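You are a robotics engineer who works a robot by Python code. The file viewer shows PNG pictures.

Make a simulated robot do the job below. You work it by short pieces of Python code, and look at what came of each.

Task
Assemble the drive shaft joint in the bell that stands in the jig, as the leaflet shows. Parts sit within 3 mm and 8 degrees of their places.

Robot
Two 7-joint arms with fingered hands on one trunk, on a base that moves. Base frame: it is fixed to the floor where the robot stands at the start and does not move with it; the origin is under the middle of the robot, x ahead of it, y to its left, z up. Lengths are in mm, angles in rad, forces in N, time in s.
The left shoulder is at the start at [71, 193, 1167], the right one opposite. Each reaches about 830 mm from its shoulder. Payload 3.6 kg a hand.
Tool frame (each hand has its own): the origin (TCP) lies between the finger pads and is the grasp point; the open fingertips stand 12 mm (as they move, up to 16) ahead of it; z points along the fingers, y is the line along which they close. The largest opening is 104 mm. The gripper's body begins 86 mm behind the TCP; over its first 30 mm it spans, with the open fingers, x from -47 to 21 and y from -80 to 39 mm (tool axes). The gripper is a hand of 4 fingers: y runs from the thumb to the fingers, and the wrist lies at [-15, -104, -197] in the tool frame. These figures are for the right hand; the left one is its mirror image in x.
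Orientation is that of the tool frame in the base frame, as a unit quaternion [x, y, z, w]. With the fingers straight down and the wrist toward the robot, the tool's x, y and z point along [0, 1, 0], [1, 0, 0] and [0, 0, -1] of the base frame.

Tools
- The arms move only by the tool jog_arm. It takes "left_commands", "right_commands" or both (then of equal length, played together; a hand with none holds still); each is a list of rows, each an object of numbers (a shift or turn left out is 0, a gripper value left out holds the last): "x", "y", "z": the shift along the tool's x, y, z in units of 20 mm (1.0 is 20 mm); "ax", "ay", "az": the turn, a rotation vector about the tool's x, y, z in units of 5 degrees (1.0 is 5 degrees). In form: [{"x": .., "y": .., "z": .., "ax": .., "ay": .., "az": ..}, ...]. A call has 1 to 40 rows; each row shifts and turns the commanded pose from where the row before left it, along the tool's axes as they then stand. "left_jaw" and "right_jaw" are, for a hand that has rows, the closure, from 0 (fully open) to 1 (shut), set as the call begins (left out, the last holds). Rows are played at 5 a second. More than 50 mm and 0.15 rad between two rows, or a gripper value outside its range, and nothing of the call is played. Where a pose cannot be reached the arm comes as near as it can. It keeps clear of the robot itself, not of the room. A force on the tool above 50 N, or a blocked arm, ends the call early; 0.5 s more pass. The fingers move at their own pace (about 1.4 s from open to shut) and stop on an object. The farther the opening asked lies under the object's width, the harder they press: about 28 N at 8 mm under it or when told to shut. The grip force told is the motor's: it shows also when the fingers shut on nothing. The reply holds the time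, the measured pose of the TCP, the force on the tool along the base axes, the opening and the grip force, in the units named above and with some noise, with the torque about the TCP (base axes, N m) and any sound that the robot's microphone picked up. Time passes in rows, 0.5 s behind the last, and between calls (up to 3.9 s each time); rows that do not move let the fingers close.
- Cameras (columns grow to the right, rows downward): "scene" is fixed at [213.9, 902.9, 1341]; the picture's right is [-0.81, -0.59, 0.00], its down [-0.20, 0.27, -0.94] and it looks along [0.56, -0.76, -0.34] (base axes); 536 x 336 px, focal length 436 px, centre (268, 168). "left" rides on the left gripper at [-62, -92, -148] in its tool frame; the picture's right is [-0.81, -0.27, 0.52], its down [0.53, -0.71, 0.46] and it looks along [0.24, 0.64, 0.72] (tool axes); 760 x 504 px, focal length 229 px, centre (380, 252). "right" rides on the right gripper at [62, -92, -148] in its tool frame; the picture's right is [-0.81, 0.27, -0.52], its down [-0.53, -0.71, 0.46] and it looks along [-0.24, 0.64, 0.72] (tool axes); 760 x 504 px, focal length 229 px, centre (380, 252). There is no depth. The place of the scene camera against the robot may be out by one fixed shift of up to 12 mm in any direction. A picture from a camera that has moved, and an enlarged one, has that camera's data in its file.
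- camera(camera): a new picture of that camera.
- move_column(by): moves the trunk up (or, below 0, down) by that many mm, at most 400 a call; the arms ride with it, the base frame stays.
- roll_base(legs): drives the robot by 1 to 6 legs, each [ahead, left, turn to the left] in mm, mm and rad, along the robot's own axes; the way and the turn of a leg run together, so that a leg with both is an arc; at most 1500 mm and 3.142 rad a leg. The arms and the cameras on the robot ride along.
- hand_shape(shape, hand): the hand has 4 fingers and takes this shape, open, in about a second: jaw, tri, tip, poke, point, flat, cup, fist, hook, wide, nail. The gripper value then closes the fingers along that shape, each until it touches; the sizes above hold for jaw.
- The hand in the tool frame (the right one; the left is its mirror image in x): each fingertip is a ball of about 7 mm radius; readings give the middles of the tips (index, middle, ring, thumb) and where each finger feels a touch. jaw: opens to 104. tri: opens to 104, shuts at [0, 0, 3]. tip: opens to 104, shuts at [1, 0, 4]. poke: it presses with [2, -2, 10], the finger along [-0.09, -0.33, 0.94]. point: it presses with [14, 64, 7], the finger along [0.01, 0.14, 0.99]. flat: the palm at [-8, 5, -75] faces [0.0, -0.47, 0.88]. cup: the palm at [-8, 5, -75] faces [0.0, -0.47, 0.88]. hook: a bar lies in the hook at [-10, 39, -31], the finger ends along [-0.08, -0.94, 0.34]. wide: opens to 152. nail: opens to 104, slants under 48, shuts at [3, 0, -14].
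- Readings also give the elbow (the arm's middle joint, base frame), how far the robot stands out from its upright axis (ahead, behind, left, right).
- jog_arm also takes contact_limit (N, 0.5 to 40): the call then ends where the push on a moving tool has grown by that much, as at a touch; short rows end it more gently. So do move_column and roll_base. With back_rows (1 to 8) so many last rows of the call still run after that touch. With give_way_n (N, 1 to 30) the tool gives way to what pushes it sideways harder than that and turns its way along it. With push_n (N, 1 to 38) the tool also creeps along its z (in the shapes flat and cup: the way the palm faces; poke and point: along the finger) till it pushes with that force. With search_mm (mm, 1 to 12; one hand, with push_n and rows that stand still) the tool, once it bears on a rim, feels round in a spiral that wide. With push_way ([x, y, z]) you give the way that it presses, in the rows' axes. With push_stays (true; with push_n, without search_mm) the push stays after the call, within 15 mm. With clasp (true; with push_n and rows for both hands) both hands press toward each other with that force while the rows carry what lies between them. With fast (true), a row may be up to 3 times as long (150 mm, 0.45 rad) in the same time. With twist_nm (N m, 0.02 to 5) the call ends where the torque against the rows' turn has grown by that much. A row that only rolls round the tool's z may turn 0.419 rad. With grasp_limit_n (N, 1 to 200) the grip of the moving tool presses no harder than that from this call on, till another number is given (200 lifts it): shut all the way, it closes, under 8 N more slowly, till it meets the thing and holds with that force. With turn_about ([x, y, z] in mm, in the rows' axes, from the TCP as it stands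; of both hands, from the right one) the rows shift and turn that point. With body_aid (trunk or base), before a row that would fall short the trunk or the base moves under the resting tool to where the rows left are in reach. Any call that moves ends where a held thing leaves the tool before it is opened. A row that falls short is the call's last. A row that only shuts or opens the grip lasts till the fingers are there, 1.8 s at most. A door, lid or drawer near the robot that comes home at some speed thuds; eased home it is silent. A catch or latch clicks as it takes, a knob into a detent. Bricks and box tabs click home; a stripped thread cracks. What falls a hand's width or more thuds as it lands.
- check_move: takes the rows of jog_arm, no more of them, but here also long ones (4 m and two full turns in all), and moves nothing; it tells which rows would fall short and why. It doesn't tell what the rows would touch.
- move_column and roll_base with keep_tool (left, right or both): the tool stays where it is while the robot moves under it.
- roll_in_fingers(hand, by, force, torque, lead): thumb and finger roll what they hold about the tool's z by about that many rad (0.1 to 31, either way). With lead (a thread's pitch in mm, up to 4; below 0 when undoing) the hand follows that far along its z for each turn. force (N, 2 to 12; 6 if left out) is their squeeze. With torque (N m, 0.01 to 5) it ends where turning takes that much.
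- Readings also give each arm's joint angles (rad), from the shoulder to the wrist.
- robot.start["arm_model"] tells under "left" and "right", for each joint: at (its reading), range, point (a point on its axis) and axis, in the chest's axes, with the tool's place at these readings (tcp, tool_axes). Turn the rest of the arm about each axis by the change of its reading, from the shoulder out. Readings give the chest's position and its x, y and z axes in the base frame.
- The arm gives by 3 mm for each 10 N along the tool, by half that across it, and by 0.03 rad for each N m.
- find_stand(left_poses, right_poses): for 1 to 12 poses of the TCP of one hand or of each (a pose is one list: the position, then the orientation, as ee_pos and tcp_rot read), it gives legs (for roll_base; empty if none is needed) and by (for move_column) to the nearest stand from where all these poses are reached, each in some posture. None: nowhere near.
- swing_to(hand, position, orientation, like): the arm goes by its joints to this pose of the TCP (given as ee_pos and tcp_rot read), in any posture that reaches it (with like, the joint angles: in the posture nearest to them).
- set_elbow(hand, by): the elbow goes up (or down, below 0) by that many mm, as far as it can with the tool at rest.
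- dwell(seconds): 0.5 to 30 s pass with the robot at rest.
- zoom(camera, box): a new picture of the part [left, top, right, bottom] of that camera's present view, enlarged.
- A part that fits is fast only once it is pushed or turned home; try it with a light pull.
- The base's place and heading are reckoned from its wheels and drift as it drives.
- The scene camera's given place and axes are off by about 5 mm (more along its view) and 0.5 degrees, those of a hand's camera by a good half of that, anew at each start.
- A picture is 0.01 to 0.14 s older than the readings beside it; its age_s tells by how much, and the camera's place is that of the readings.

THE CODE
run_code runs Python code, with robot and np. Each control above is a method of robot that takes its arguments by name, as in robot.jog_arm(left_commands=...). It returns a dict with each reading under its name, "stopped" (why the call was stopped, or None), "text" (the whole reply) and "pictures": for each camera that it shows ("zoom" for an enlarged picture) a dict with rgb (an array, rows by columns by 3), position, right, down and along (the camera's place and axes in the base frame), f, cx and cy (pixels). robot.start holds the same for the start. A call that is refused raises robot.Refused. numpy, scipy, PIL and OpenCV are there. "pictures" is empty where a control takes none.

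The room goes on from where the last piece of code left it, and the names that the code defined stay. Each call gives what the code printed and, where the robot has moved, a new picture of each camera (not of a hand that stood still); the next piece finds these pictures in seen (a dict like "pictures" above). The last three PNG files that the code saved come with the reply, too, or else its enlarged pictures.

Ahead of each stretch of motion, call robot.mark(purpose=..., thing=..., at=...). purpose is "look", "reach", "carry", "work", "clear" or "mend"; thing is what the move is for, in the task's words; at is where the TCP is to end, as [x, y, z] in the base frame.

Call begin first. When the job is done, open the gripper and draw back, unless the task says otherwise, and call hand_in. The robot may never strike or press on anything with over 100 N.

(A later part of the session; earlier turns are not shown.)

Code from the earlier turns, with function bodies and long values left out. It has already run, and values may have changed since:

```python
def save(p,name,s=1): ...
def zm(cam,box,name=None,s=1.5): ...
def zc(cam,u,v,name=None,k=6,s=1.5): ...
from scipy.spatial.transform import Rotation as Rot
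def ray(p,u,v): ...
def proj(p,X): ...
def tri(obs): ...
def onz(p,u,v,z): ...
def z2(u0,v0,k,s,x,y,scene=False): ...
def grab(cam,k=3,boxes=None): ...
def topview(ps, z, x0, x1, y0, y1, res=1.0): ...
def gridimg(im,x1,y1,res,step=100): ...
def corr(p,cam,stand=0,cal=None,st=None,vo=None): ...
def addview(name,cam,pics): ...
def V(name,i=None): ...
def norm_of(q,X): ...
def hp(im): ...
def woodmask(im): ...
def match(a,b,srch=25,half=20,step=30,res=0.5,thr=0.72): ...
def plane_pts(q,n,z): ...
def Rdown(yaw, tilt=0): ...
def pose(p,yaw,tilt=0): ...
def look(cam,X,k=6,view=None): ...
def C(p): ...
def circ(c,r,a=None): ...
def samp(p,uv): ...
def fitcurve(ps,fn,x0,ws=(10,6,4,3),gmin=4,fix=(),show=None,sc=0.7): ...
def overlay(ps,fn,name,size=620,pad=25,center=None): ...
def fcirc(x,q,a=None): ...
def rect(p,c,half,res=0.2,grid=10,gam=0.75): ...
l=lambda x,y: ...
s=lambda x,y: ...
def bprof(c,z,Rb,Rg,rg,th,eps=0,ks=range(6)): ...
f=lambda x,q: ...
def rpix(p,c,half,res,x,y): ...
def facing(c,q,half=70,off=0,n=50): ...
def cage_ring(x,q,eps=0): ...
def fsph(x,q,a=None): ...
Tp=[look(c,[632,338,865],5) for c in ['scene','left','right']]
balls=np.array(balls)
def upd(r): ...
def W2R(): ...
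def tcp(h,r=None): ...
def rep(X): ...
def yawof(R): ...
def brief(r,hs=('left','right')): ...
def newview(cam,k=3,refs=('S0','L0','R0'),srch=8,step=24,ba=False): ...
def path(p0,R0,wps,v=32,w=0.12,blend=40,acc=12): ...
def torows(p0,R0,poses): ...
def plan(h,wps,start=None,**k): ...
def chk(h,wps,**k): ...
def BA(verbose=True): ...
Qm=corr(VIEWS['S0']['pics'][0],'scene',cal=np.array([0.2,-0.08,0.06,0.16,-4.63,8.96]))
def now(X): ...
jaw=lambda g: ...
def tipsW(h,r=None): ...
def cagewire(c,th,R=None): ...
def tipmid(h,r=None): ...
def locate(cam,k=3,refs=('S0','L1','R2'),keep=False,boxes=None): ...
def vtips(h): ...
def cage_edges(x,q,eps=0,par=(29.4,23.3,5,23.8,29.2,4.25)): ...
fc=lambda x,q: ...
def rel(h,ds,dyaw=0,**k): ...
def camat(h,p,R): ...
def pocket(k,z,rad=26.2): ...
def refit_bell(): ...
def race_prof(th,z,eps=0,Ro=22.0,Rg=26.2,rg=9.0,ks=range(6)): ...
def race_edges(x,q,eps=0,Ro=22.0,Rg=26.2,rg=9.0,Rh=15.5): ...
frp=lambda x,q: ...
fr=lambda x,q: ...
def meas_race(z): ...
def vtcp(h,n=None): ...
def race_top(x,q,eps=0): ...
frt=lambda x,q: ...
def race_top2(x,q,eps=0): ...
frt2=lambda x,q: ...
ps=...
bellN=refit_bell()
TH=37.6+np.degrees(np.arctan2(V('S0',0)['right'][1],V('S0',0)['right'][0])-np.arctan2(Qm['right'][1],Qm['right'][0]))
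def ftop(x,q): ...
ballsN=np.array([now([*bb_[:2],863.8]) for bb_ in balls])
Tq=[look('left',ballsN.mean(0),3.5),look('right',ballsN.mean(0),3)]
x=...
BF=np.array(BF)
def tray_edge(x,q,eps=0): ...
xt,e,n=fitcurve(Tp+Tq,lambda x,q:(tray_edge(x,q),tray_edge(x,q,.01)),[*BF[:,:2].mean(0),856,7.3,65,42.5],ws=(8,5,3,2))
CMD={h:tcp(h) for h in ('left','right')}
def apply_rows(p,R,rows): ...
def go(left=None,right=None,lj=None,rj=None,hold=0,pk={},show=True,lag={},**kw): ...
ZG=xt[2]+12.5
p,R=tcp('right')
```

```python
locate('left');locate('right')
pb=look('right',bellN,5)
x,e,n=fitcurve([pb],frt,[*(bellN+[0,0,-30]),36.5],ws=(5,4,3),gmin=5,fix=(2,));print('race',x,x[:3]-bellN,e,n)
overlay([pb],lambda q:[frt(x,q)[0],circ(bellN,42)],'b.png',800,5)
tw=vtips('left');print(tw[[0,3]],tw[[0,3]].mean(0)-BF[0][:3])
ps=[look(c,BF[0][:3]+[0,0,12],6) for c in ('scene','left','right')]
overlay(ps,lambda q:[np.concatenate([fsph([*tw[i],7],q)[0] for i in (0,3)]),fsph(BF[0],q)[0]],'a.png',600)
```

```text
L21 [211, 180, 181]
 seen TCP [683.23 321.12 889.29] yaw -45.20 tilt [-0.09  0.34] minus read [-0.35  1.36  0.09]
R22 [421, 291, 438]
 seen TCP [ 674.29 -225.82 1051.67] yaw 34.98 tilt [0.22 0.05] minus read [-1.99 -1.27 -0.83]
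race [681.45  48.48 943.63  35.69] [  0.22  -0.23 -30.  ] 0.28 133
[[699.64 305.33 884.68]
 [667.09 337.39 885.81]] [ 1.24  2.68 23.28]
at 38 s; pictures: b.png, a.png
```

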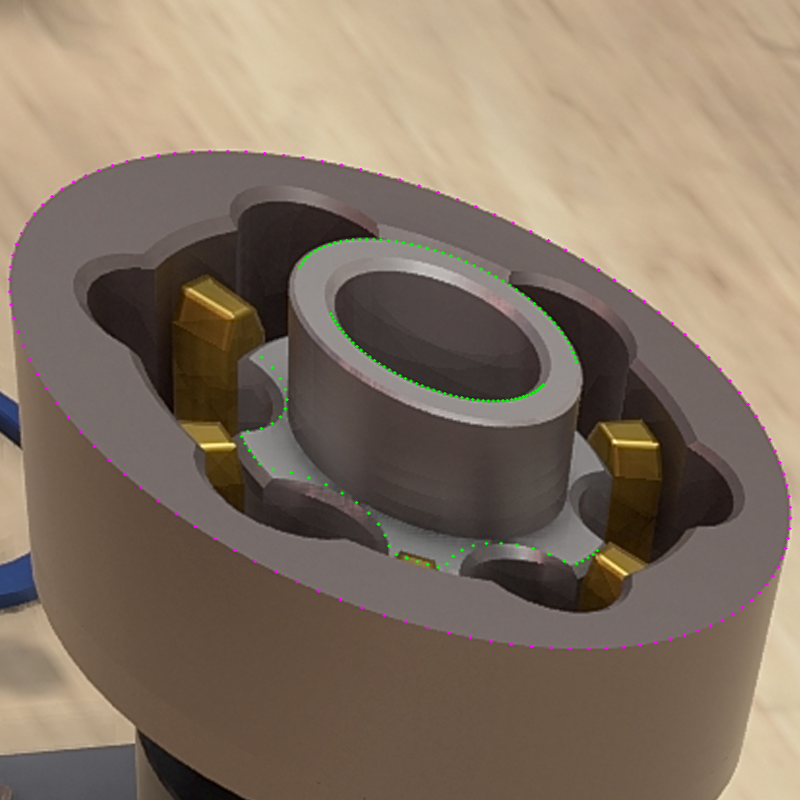

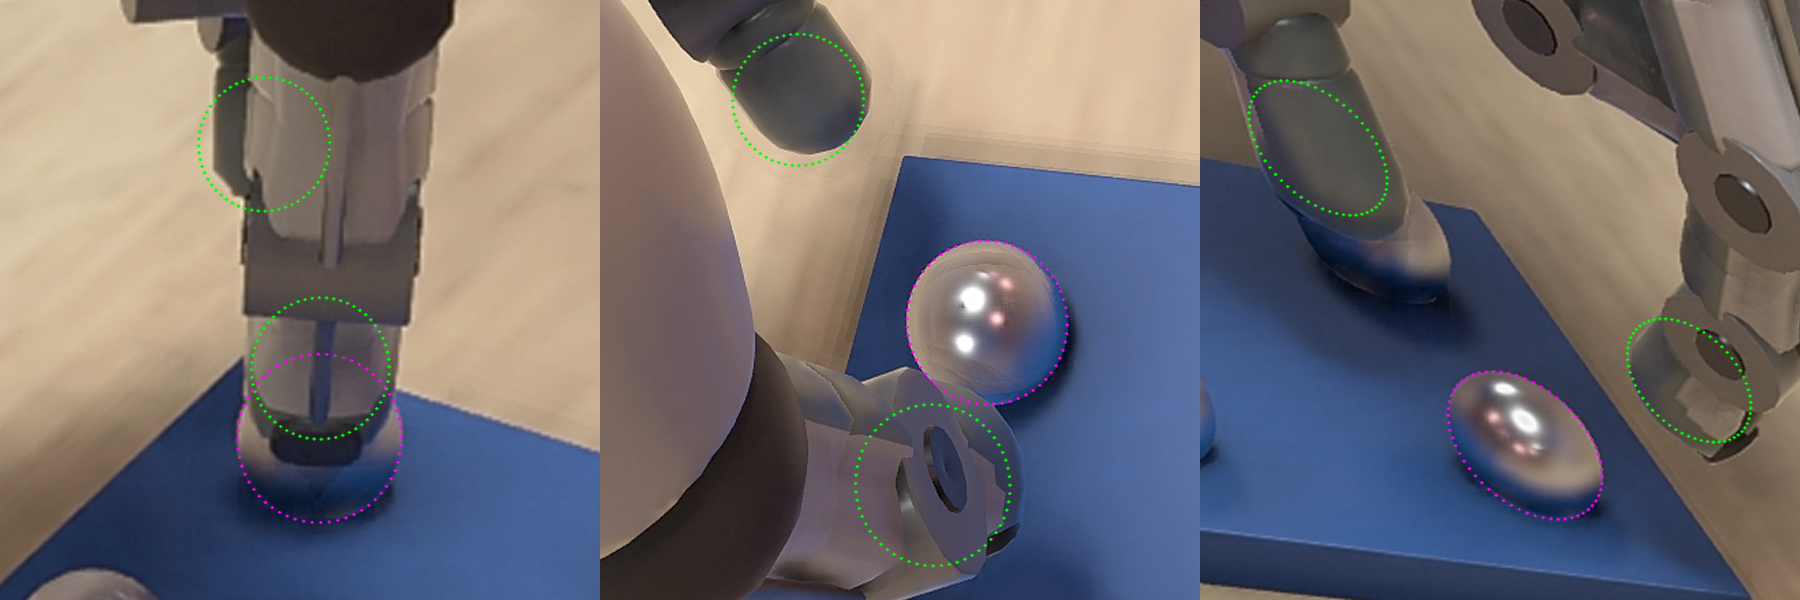

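```python
d=BF[0][:3]-tw[[0,3]].mean(0);d[2]=0
pv,Rv=vtcp('left');dz=868.3-pv[2]
r=go(left=rel('left',[d+[0,0,-7],d+[0,0,dz]],v=4,acc=3,blend=3),contact_limit=2.5)
locate('left');tw=vtips('left');print(tw[[0,3]],tw[[0,3]].mean(0)-BF[0][:3])
ps=[look(c,BF[0][:3]+[0,0,5],6) for c in ('scene','left','right')]
overlay(ps,lambda q:[np.concatenate([fsph([*tw[i],7],q)[0] for i in (0,3)]),fsph(BF[0],q)[0]],'a.png',600)
```

```text
left read-cmd [0.42 2.1  1.18]
rows 7
STOPPED: stopped in row 7 (left hand): the force on the tool changed by as much as was asked; the commanded pose now lies on the row's line, as far along as the tool got
left t 40.2 [681.68 318.26 869.1 ] yaw -45.22 z-axis [-0.   0.4] F [-0.1, 0.2, 0.4] gap 32.3 grip 0.0
   tips [[0.5, 22.8, 4.5], [9.7, -3.7, -46.9], [25.0, -7.3, -54.6], [0.0, -22.9, 3.6]] q [-0.958, 1.614, 1.115, 1.986, 1.728, -0.665, -0.483] elbow [363.3, 497.5, 1157.9]
   | left joints allow a turn about the tool's z of: [2.967, -2.793]
   | stopped in row 7 (left hand): the force on the tool changed by as much as was asked; the commanded pose now lies on the row's line, as far along as the tool got
L23 [162, 136, 140]
 seen TCP [681.77 318.99 869.96] yaw -45.20 tilt [-0.12  0.36] minus read [0.08 0.73 0.86]
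[[698.17 303.2  865.32]
 [665.62 335.27 866.5 ]] [-0.23  0.55  3.95]
at 40 s; pictures: scene, left, a.png
```

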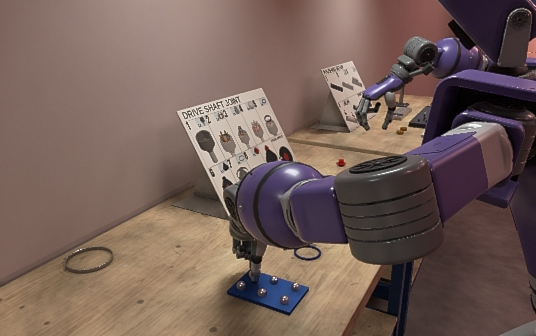

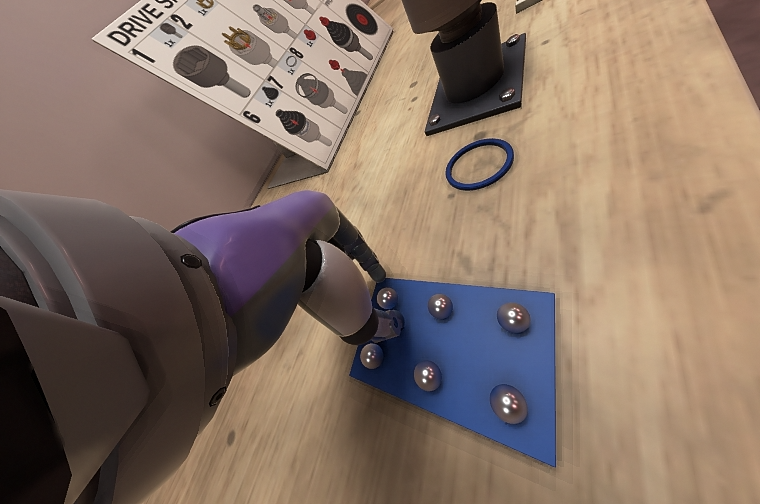

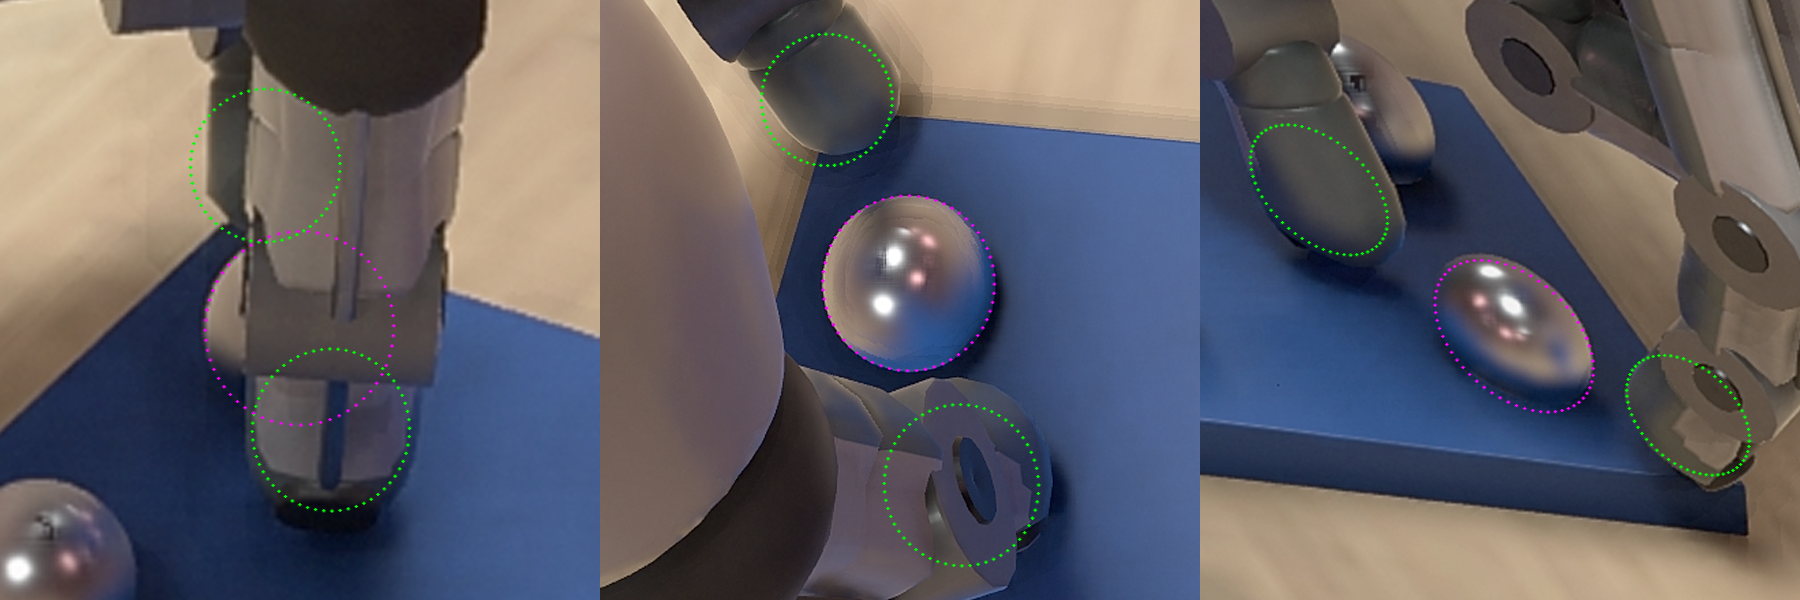

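```python
r=go(left=[{'x':0}],lj=1,grasp_limit_n=8)
locate('left');tw=vtips('left')
ps=[look(c,BF[0][:3]+[0,0,5],6) for c in ('scene','left','right')]
overlay(ps,lambda q:[np.concatenate([fsph([*tw[i],7],q)[0] for i in (0,3)]),fsph(BF[0],q)[0]],'a.png',600)
```

```text
left read-cmd [-0.4 -1.   1.7]
rows 1
left t 41.7 [681.28 317.26 870.8 ] yaw -45.22 z-axis [0.1 0.3] F [1.2, 0.7, 0.8] gap 13.8 grip 7.7
   tips [[-1.4, 11.4, 4.2], [8.6, -3.8, -48.9], [25.9, -7.0, -56.9], [-0.4, -14.9, 2.4]] q [-0.956, 1.613, 1.115, 1.991, 1.724, -0.665, -0.48] elbow [364.4, 501.8, 1161.2]
   | left_mean force: [0.22, -0.34, 0.73]
   | left_touch: [[0.1, 7.5, 6.0], -, -, [0.9, -10.4, 3.4]]
   | right_mean force: [0.1, -0.11, 0.1]
   | left joints allow a turn about the tool's z of: [2.967, -2.793]
L24 [176, 165, 159]
 seen TCP [681.1  318.23 870.22] yaw -45.20 tilt [-0.08  0.33] minus read [-0.19  0.97 -0.58]
at 42 s; pictures: scene, left, a.png
```

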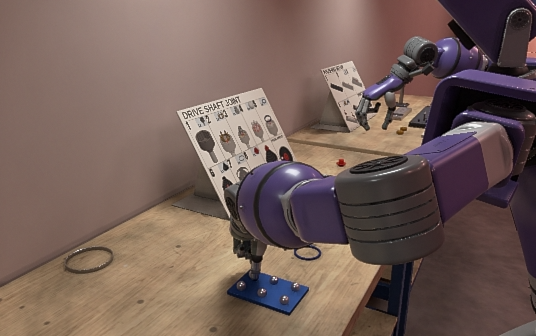

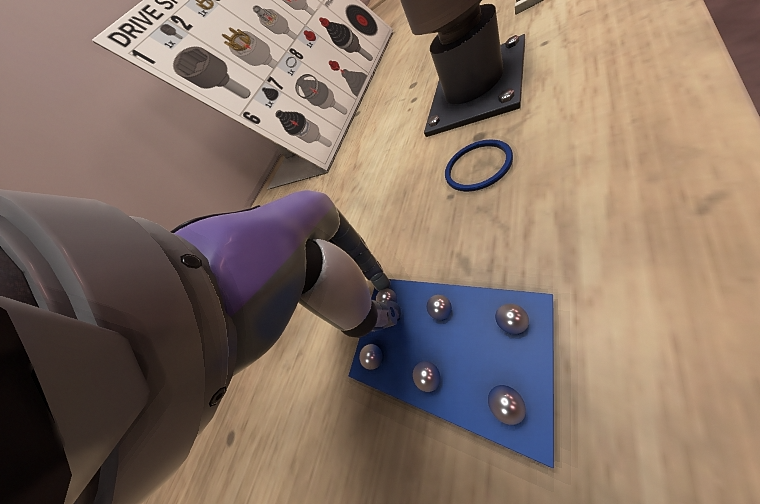

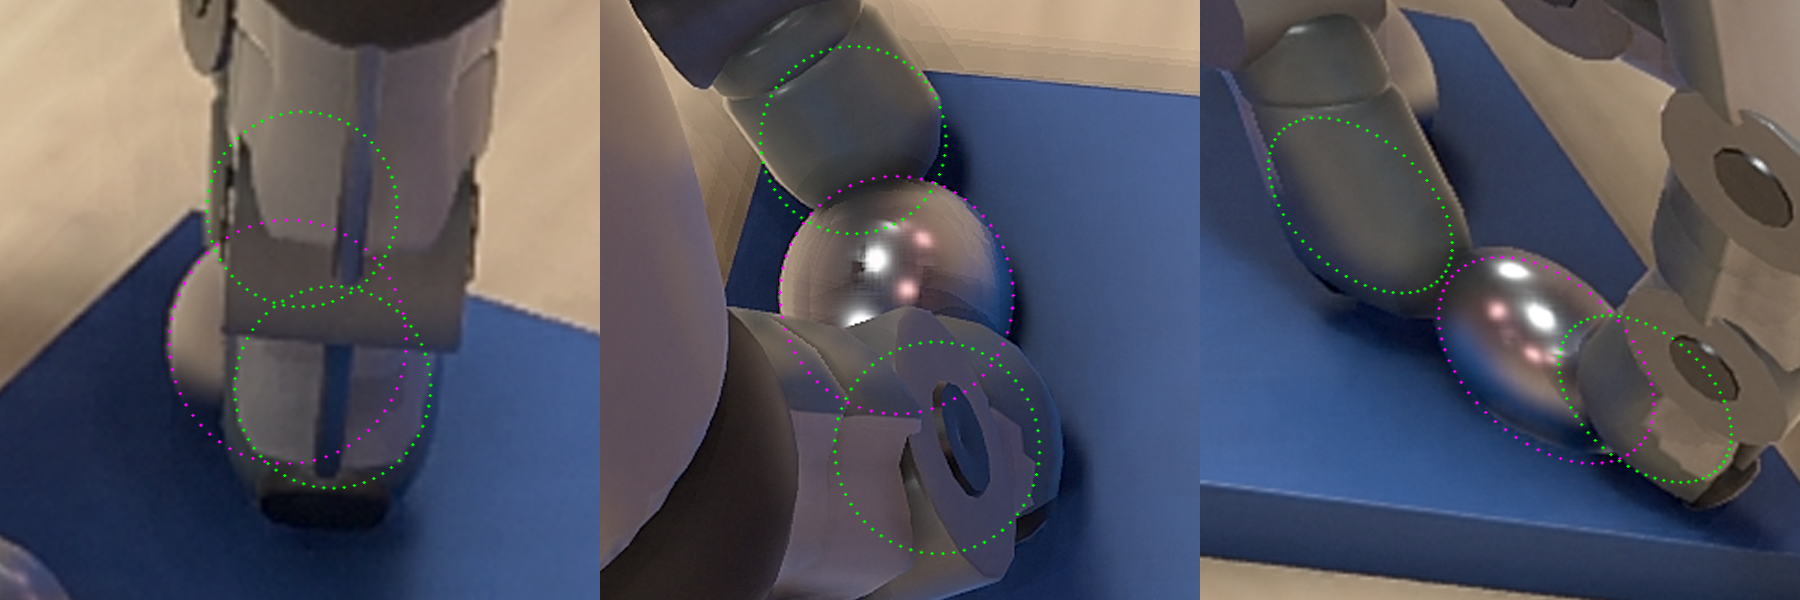

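```python
def pocket(k,z,rad=25.8):
    a=np.radians(TH+60*k);return np.array([bellN[0]+rad*np.cos(a),bellN[1]+rad*np.sin(a),z])
robot.mark(purpose='carry',thing='ball 1',at=rep(pocket(0,bellN[2]+15)))
r=go(left=rel('left',[[0,0,12]],v=6,acc=3),hold=1)
def ball_in_hand(show='a.png',cams=('scene','left','right'),off=None):
    locate('left');p,R=vtcp('left');c0=p+R.apply(off if off is not None else [0.5,-1.2,8.3])
    ps=[look(c,c0,6) for c in cams]
    x,e,n=fitcurve(ps,fsph,[*c0,8.65],ws=(10,6,4,3),fix=(3,),gmin=8)
    o=R.inv().apply(x[:3]-p);print('ball',x[:3],e,n,'in tool',o)
    overlay(ps,lambda q:[fsph(x,q)[0]],show,500,70);return x[:3],o
locate('right')
bx,BO=ball_in_hand()
```

```text
left read-cmd [-0.62 -0.04  0.87]
rows 5
STOPPED: stopped in row 5 (left hand): the held thing left the tool; the commanded pose is now the measured one
left t 43.4 [680.98 317.96 882.4 ] yaw -45.22 z-axis [-0.   0.4] F [0.4, 0.0, 0.8] gap 0.3 grip 1.0
   tips [[-1.8, 7.0, 4.9], [8.3, -4.4, -48.1], [24.5, -6.9, -53.9], [-0.1, -10.1, 3.5]] q [-0.93, 1.6, 1.129, 2.005, 1.728, -0.703, -0.468] elbow [358.0, 501.4, 1160.4]
   | left joints allow a turn about the tool's z of: [2.967, -2.793]
   | stopped in row 5 (left hand): the held thing left the tool; the commanded pose is now the measured one
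R25 [416, 289, 437]
 seen TCP [ 674.27 -225.53 1051.59] yaw 34.95 tilt [ 0.2  -0.03] minus read [-2.02 -1.28 -0.81]
L26 [200, 179, 178]
 seen TCP [680.97 318.2  882.14] yaw -45.19 tilt [-0.09  0.34] minus read [-0.01  0.25 -0.26]
ball [678.54 320.94 873.73] 0.93 71 in tool [ 0.18 -3.61  8.43]
at 43 s; pictures: scene, left, a.png
```

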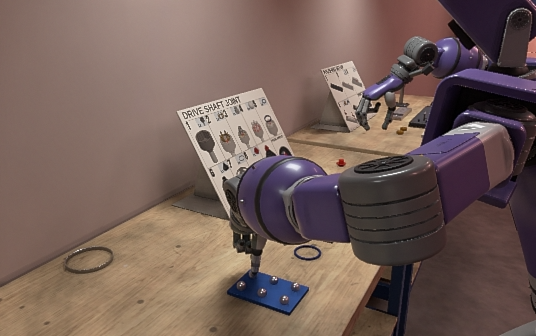

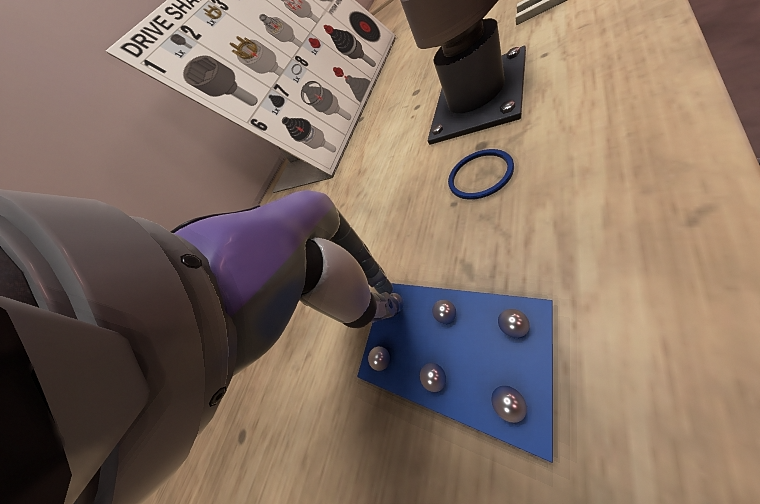

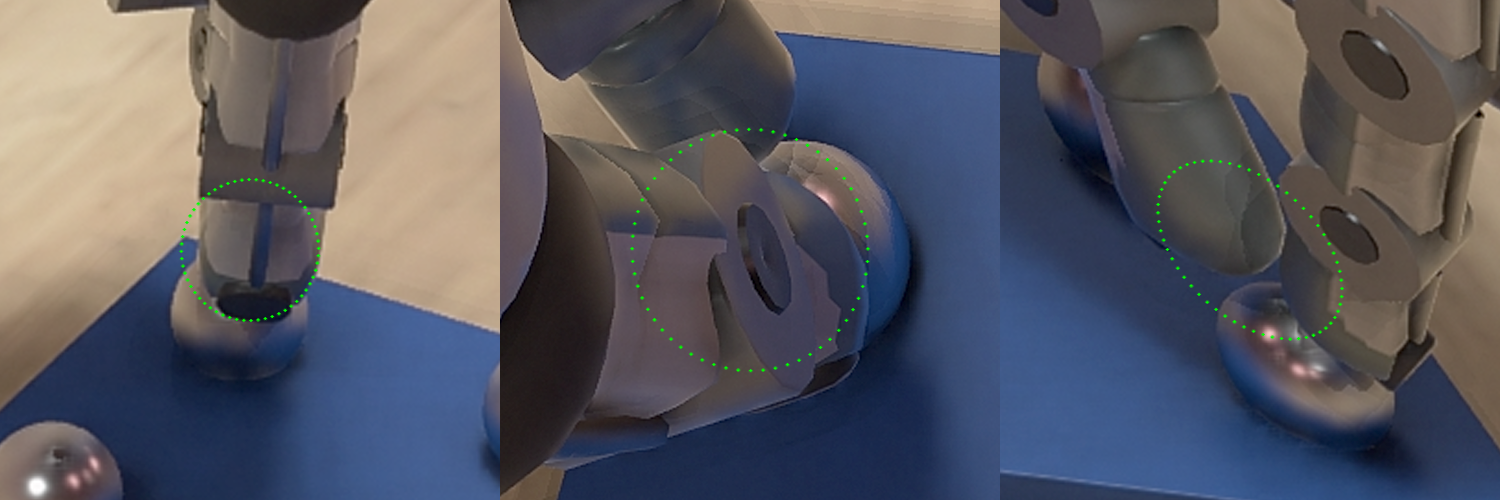

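```python
robot.mark(purpose='mend',thing='ball 1',at=rep([*BF[0][:2],897]))
r=go(left=rel('left',[[0.5,0.5,15]],v=8,acc=5),show=False)
r=upd(robot.hand_shape(shape='nail',hand='left'));brief(r,['left'])
r=go(left=[{'x':0}],lj=jaw(28))
locate('left');tw=vtips('left');print(tw[[0,3]],tw[[0,3]].mean(0)-BF[0][:3])
ps=[look(c,BF[0][:3]+[0,0,25],k) for c,k in (('scene',6),('left',5),('right',6))]
overlay(ps,lambda q:[np.concatenate([fsph([*tw[i],7],q)[0] for i in (0,3)]),fsph(BF[0],q)[0]],'a.png',620,40)
```

```text
left t 45.6 [681.88 318.56 896.6 ] yaw -45.22 z-axis [-0.   0.4] F [0.0, 1.4, 1.0] gap 95.7 grip 0.0
   tips [[0.0, 54.2, 3.8], [8.3, -4.3, -48.7], [25.3, -7.0, -56.6], [0.7, -54.6, 3.7]] q [-0.899, 1.59, 1.147, 2.012, 1.74, -0.749, -0.459] elbow [357.3, 499.7, 1162.2]
left read-cmd [ 0.3   0.05 -0.62]
rows 1
left t 48.1 [681.88 318.56 896.6 ] yaw -45.22 z-axis [-0.   0.4] F [0.7, 0.0, 0.0] gap 29.0 grip 0.1
   tips [[-1.8, 19.7, -14.1], [9.7, -4.3, -46.9], [25.3, -7.0, -56.6], [-1.6, -22.4, -15.5]] q [-0.899, 1.59, 1.147, 2.012, 1.74, -0.749, -0.459] elbow [357.3, 499.7, 1162.2]
   | left_mean force: [0.0, -0.01, 0.12]
   | right_mean force: [0.07, -0.2, 0.27]
   | left joints allow a turn about the tool's z of: [2.967, -2.793]
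L27 [220, 183, 185]
 seen TCP [681.7  319.06 896.5 ] yaw -45.20 tilt [-0.09  0.35] minus read [-0.18  0.5  -0.1 ]
[[694.33 303.73 910.49]
 [664.81 333.74 912.12]] [-2.56  0.06 49.34]
at 48 s; pictures: scene, left, a.png
```

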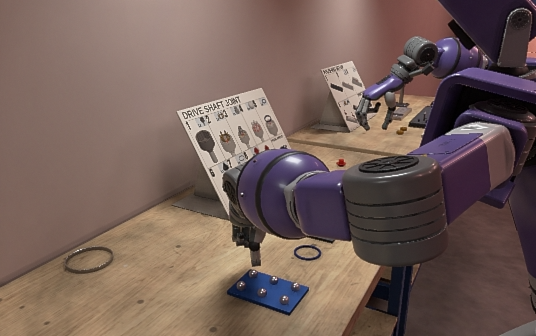

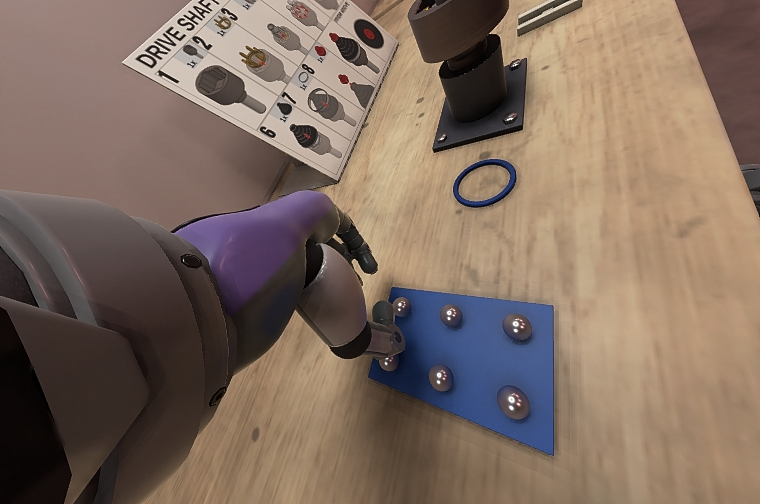

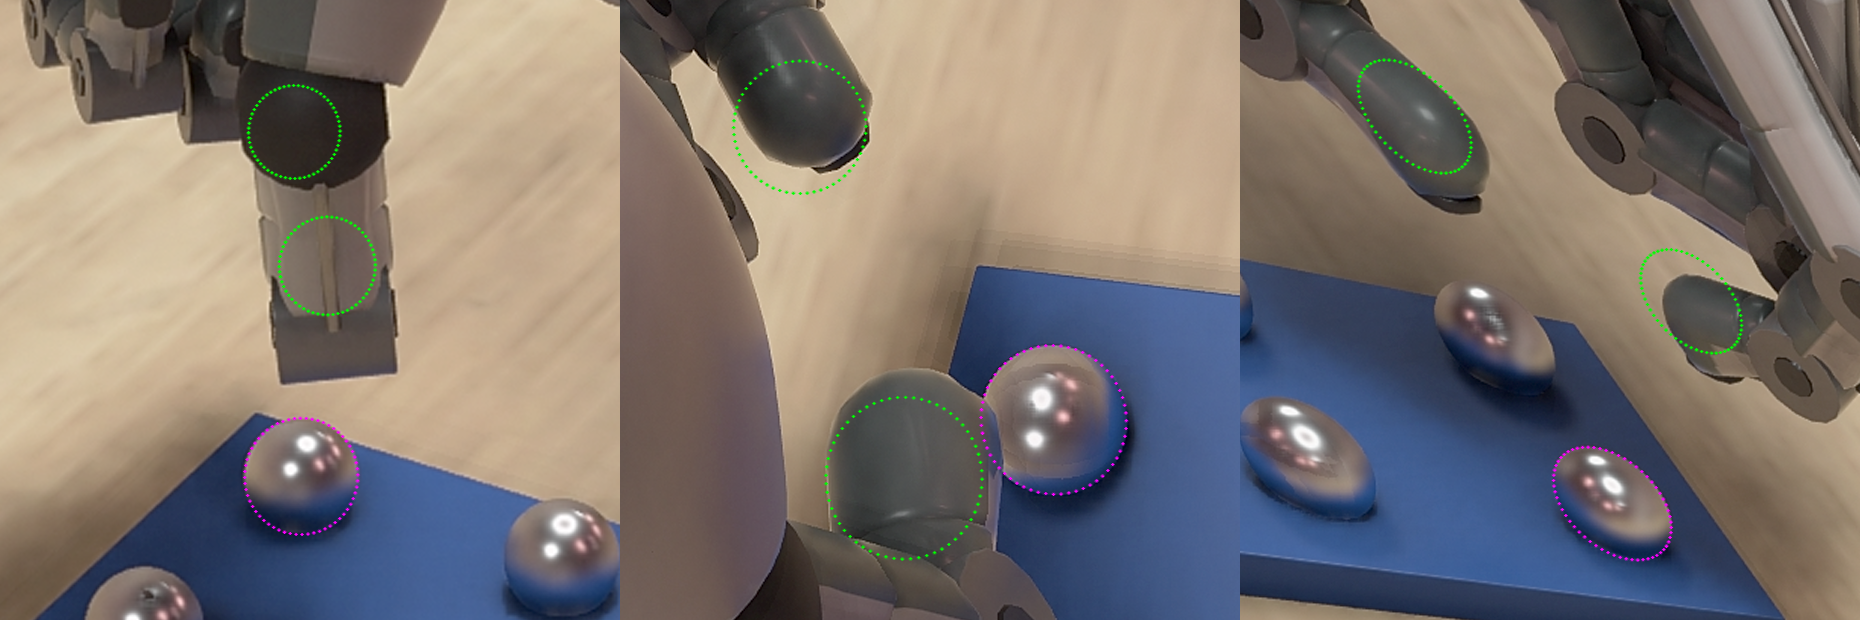

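```python
pv,Rv=vtcp('left');NOFF=np.array([-3.0,-1.2,0])
tgt=BF[0][:3]-Rv.apply(NOFF);tgt[2]=849
d=tgt-pv;print(d)
robot.mark(purpose='mend',thing='ball 1',at=rep(tgt))
r=go(left=rel('left',[[d[0],d[1],-20],[d[0],d[1],-41]],v=12,acc=6,blend=6),show=False)
r=go(left=rel('left',[[0,0,d[2]+41]],v=2,acc=2),contact_limit=2.5)
locate('left');tw=vtips('left');pv,Rv=vtcp('left');print('ball in tool',Rv.inv().apply(BF[0][:3]-pv))
ps=[look(c,BF[0][:3]+[0,0,5],k) for c,k in (('scene',6),('left',5),('right',6))]
overlay(ps,lambda q:[np.concatenate([fsph([*tw[i],7],q)[0] for i in (0,3)]),fsph(BF[0],q)[0]],'a.png',620,40)
```

```text
[  3.4    0.88 -47.5 ]
left read-cmd [ 0.57 -0.15  1.57]
rows 4
STOPPED: stopped in row 4 (left hand): the force on the tool changed by as much as was asked; the commanded pose now lies on the row's line, as far along as the tool got
left t 51.2 [685.38 319.17 851.3 ] yaw -45.22 z-axis [0.1 0.3] F [-0.1, -0.2, 2.6] gap 28.0 grip 0.1
   tips [[-1.2, 21.1, -13.8], [9.7, -4.3, -46.9], [24.8, -7.0, -54.8], [-1.6, -22.4, -15.5]] q [-0.965, 1.648, 1.056, 1.951, 1.74, -0.6, -0.513] elbow [378.0, 499.6, 1160.1]
   | left_touch: [[-6.7, 17.2, -7.0], -, -, -]
   | left joints allow a turn about the tool's z of: [2.967, -0.175]
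   | stopped in row 4 (left hand): the force on the tool changed by as much as was asked; the commanded pose now lies on the row's line, as far along as the tool got
L28 [155, 143, 141]
 seen TCP [684.98 319.49 851.07] yaw -45.19 tilt [-0.06  0.3 ] minus read [-0.4   0.33 -0.23]
ball in tool [ -2.57  -1.48 -10.9 ]
at 51 s; pictures: scene, left, a.png
```

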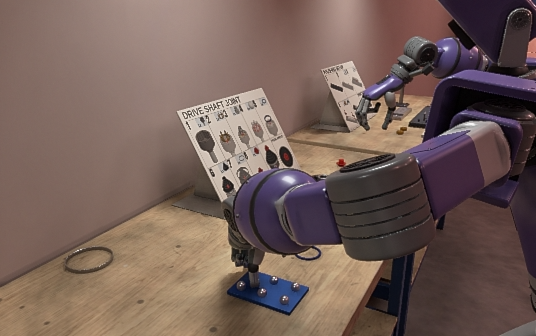

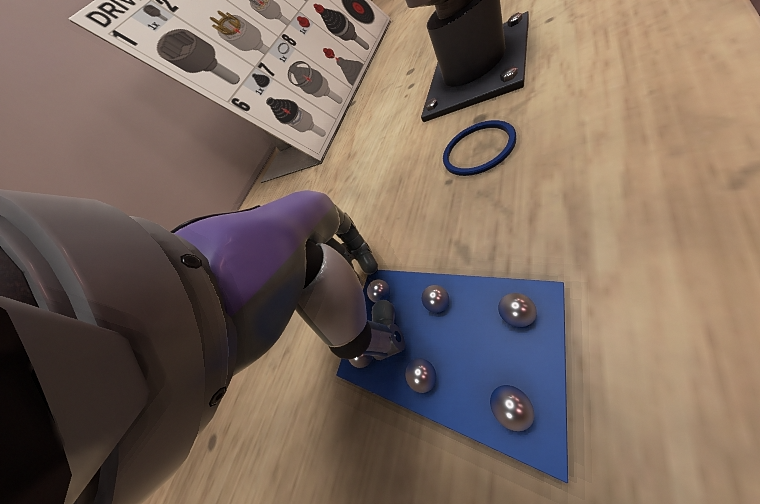

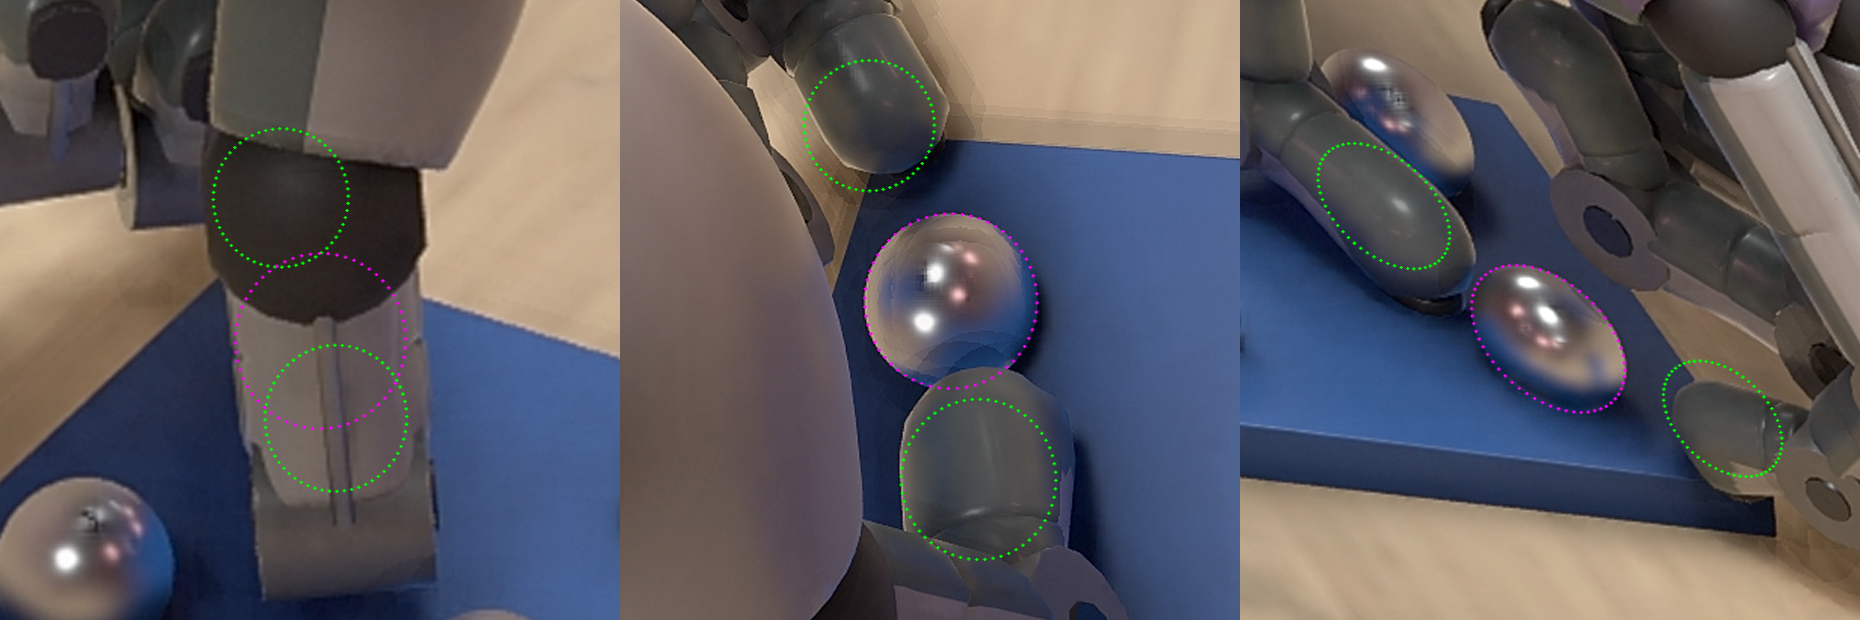

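```python
r=go(left=[{'x':0}]*3,lj=1,grasp_limit_n=5,push_n=3)
locate('left');tw=vtips('left');pv,Rv=vtcp('left');print('ball in tool',Rv.inv().apply(BF[0][:3]-pv))
ps=[look(c,BF[0][:3]+[0,0,5],k) for c,k in (('scene',6),('left',6),('right',6))]
overlay(ps[1:],lambda q:[fsph(BF[0],q)[0]],'a.png',800,110)
```

```text
left read-cmd [-0.3  0.2  0.1]
rows 3
left t 53.6 [685.08 319.37 851.4 ] yaw -45.22 z-axis [0.1 0.1] F [-0.3, 1.1, 3.1] gap 11.5 grip 5.1
   tips [[-3.0, 10.3, -14.2], [8.0, -3.2, -55.7], [24.6, -6.0, -63.2], [-3.2, -16.6, -14.6]] q [-0.963, 1.648, 1.056, 1.951, 1.744, -0.6, -0.517] elbow [378.0, 499.6, 1160.1]
   | left_mean force: [-0.71, 1.06, 3.92]
   | left_touch: [[-4.1, 8.2, -10.9], -, -, [-1.7, -10.7, -14.5]]
   | right_mean force: [-0.56, 0.16, 0.24]
   | left joints allow a turn about the tool's z of: [2.967, -0.175]
L29 [154, 140, 135]
 seen TCP [684.68 319.71 851.15] yaw -45.21 tilt [-0.06  0.24] minus read [-0.4   0.35 -0.25]
ball in tool [ -2.52  -1.11 -10.81]
at 54 s; pictures: scene, left, a.png
```

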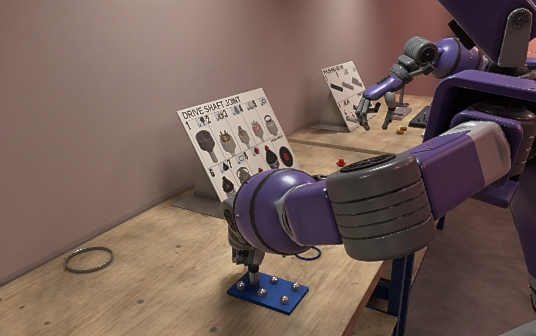

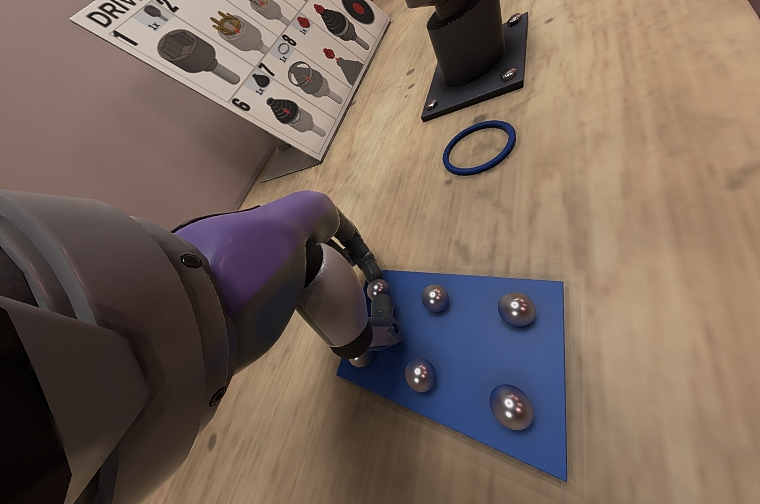

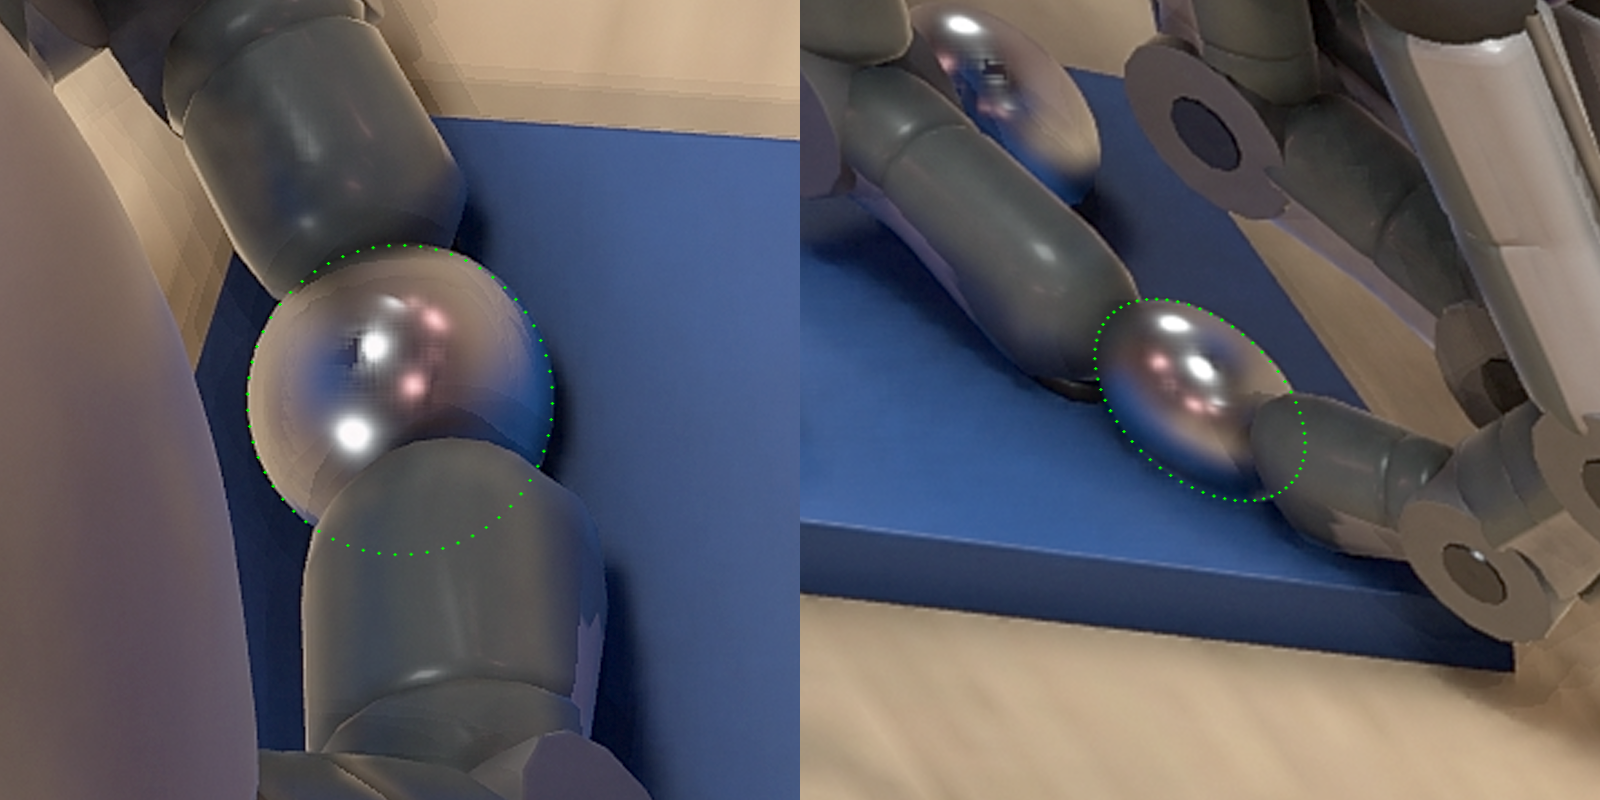

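```python
r=go(left=rel('left',[[0,0,13]],v=6,acc=3),hold=2)
bx,BO=ball_in_hand(off=[-2.5,-1.3,-10.8])
```

```text
left read-cmd [-0.4  0.1 -1.6]
rows 6
left t 54.9 [684.68 319.47 862.8 ] yaw -45.22 z-axis [0.1 0.3] F [0.9, 0.0, -0.5] gap 11.0 grip 4.9
   tips [[-2.9, 11.3, -13.2], [7.7, -1.7, -56.9], [25.2, -5.0, -63.8], [-3.2, -16.6, -14.6]] q [-0.935, 1.634, 1.068, 1.965, 1.742, -0.639, -0.503] elbow [370.6, 499.5, 1159.8]
   | left_mean force: [0.07, -0.19, -0.08]
   | left_touch: [[-3.1, 6.1, -11.2], -, -, [-3.5, -11.4, -13.3]]
   | right_mean force: [0.02, -0.06, -0.19]
   | left joints allow a turn about the tool's z of: [2.967, -2.793]
L30 [167, 160, 161]
 seen TCP [685.24 320.33 863.06] yaw -45.20 tilt [-0.07  0.33] minus read [0.56 0.87 0.26]
ball [682.82 318.99 873.14] 0.27 95 in tool [ -2.63  -0.8  -10.09]
at 55 s; pictures: scene, left, a.png
```

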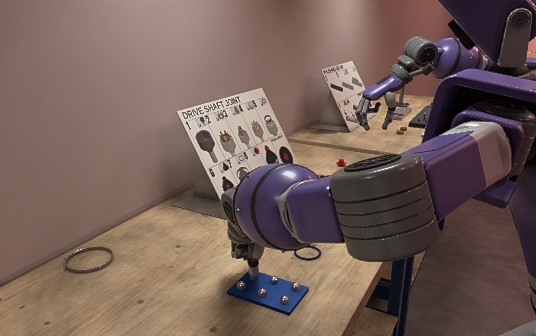

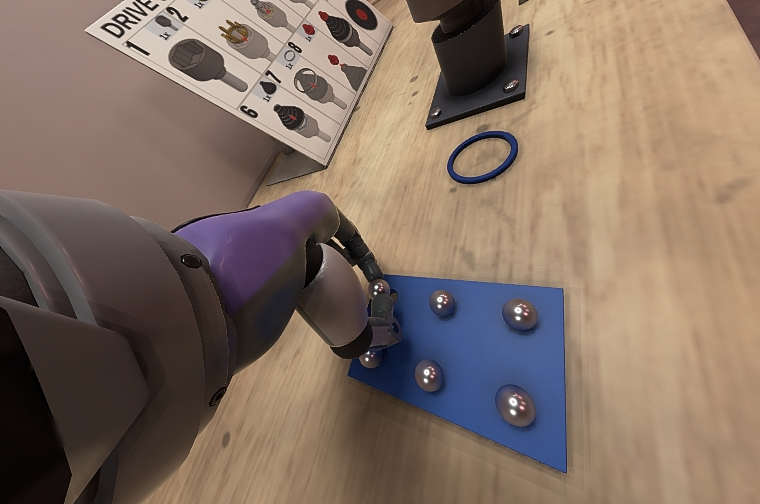

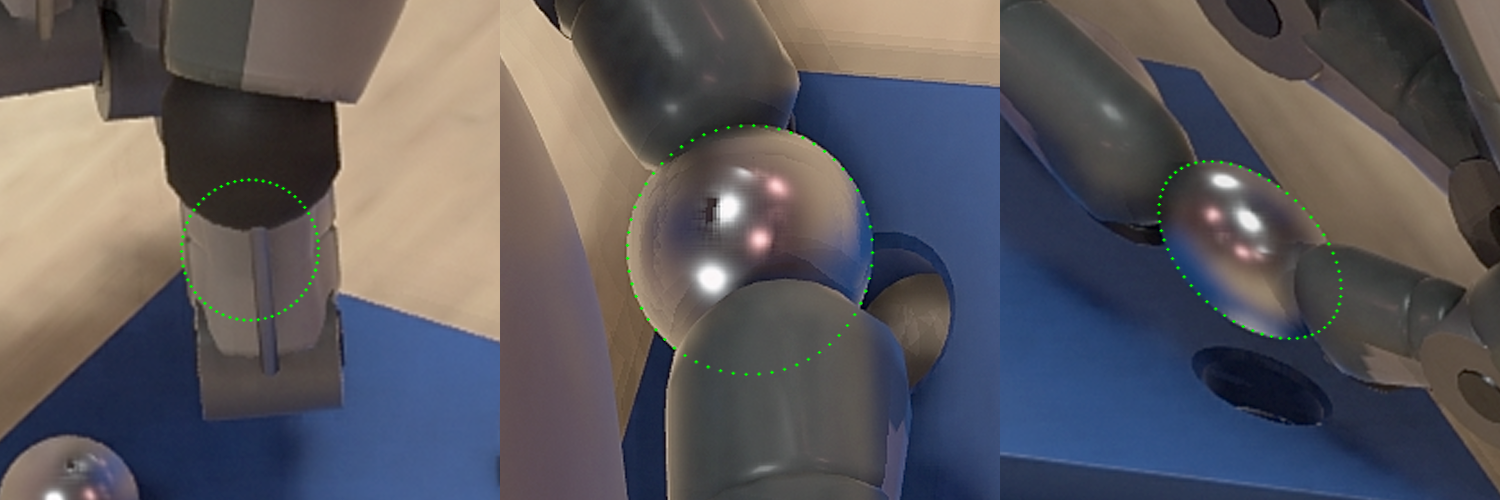

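```python
def ball_cam(off):
    p,R=vtcp('left');pp=look('left',p+R.apply(off),6)
    x,e,n=fitcurve([pp],lambda x,q:fsph([*(p+R.apply(x)),8.65],q),off,ws=(6,4,3),gmin=8,fix=(1,));return x,e,n
print(ball_cam(BO))
r=upd(robot.dwell(seconds=2));brief(r,['left'])
print(ball_cam(BO))
bx,BO=ball_in_hand(off=BO)
```

```text
(array([ -2.65,  -0.8 , -10.13]), 0.29, 43)
left t 56.9 [684.58 319.47 862.6 ] yaw -45.22 z-axis [-0.   0.4] F [-0.3, 0.2, -0.5] gap 11.7 grip 4.8
   tips [[-2.9, 10.7, -13.3], [7.7, -1.7, -56.9], [25.2, -5.0, -63.8], [-1.7, -16.6, -14.7]] q [-0.935, 1.634, 1.068, 1.965, 1.742, -0.639, -0.503] elbow [370.6, 499.5, 1159.8]
   | left_mean force: [0.02, -0.07, -0.28]
   | left_touch: [[-2.8, 6.7, -13.1], -, -, [-1.9, -10.3, -12.6]]
   | right_mean force: [0.12, 0.11, -0.17]
(array([-2.23, -0.8 , -9.94]), 0.47, 41)
L31 [165, 162, 159]
 seen TCP [685.16 320.38 862.87] yaw -45.21 tilt [-0.09  0.35] minus read [0.58 0.91 0.27]
ball [682.7  319.42 873.25] 0.26 92 in tool [ -2.39  -1.11 -10.38]
at 57 s; pictures: scene, a.png
```

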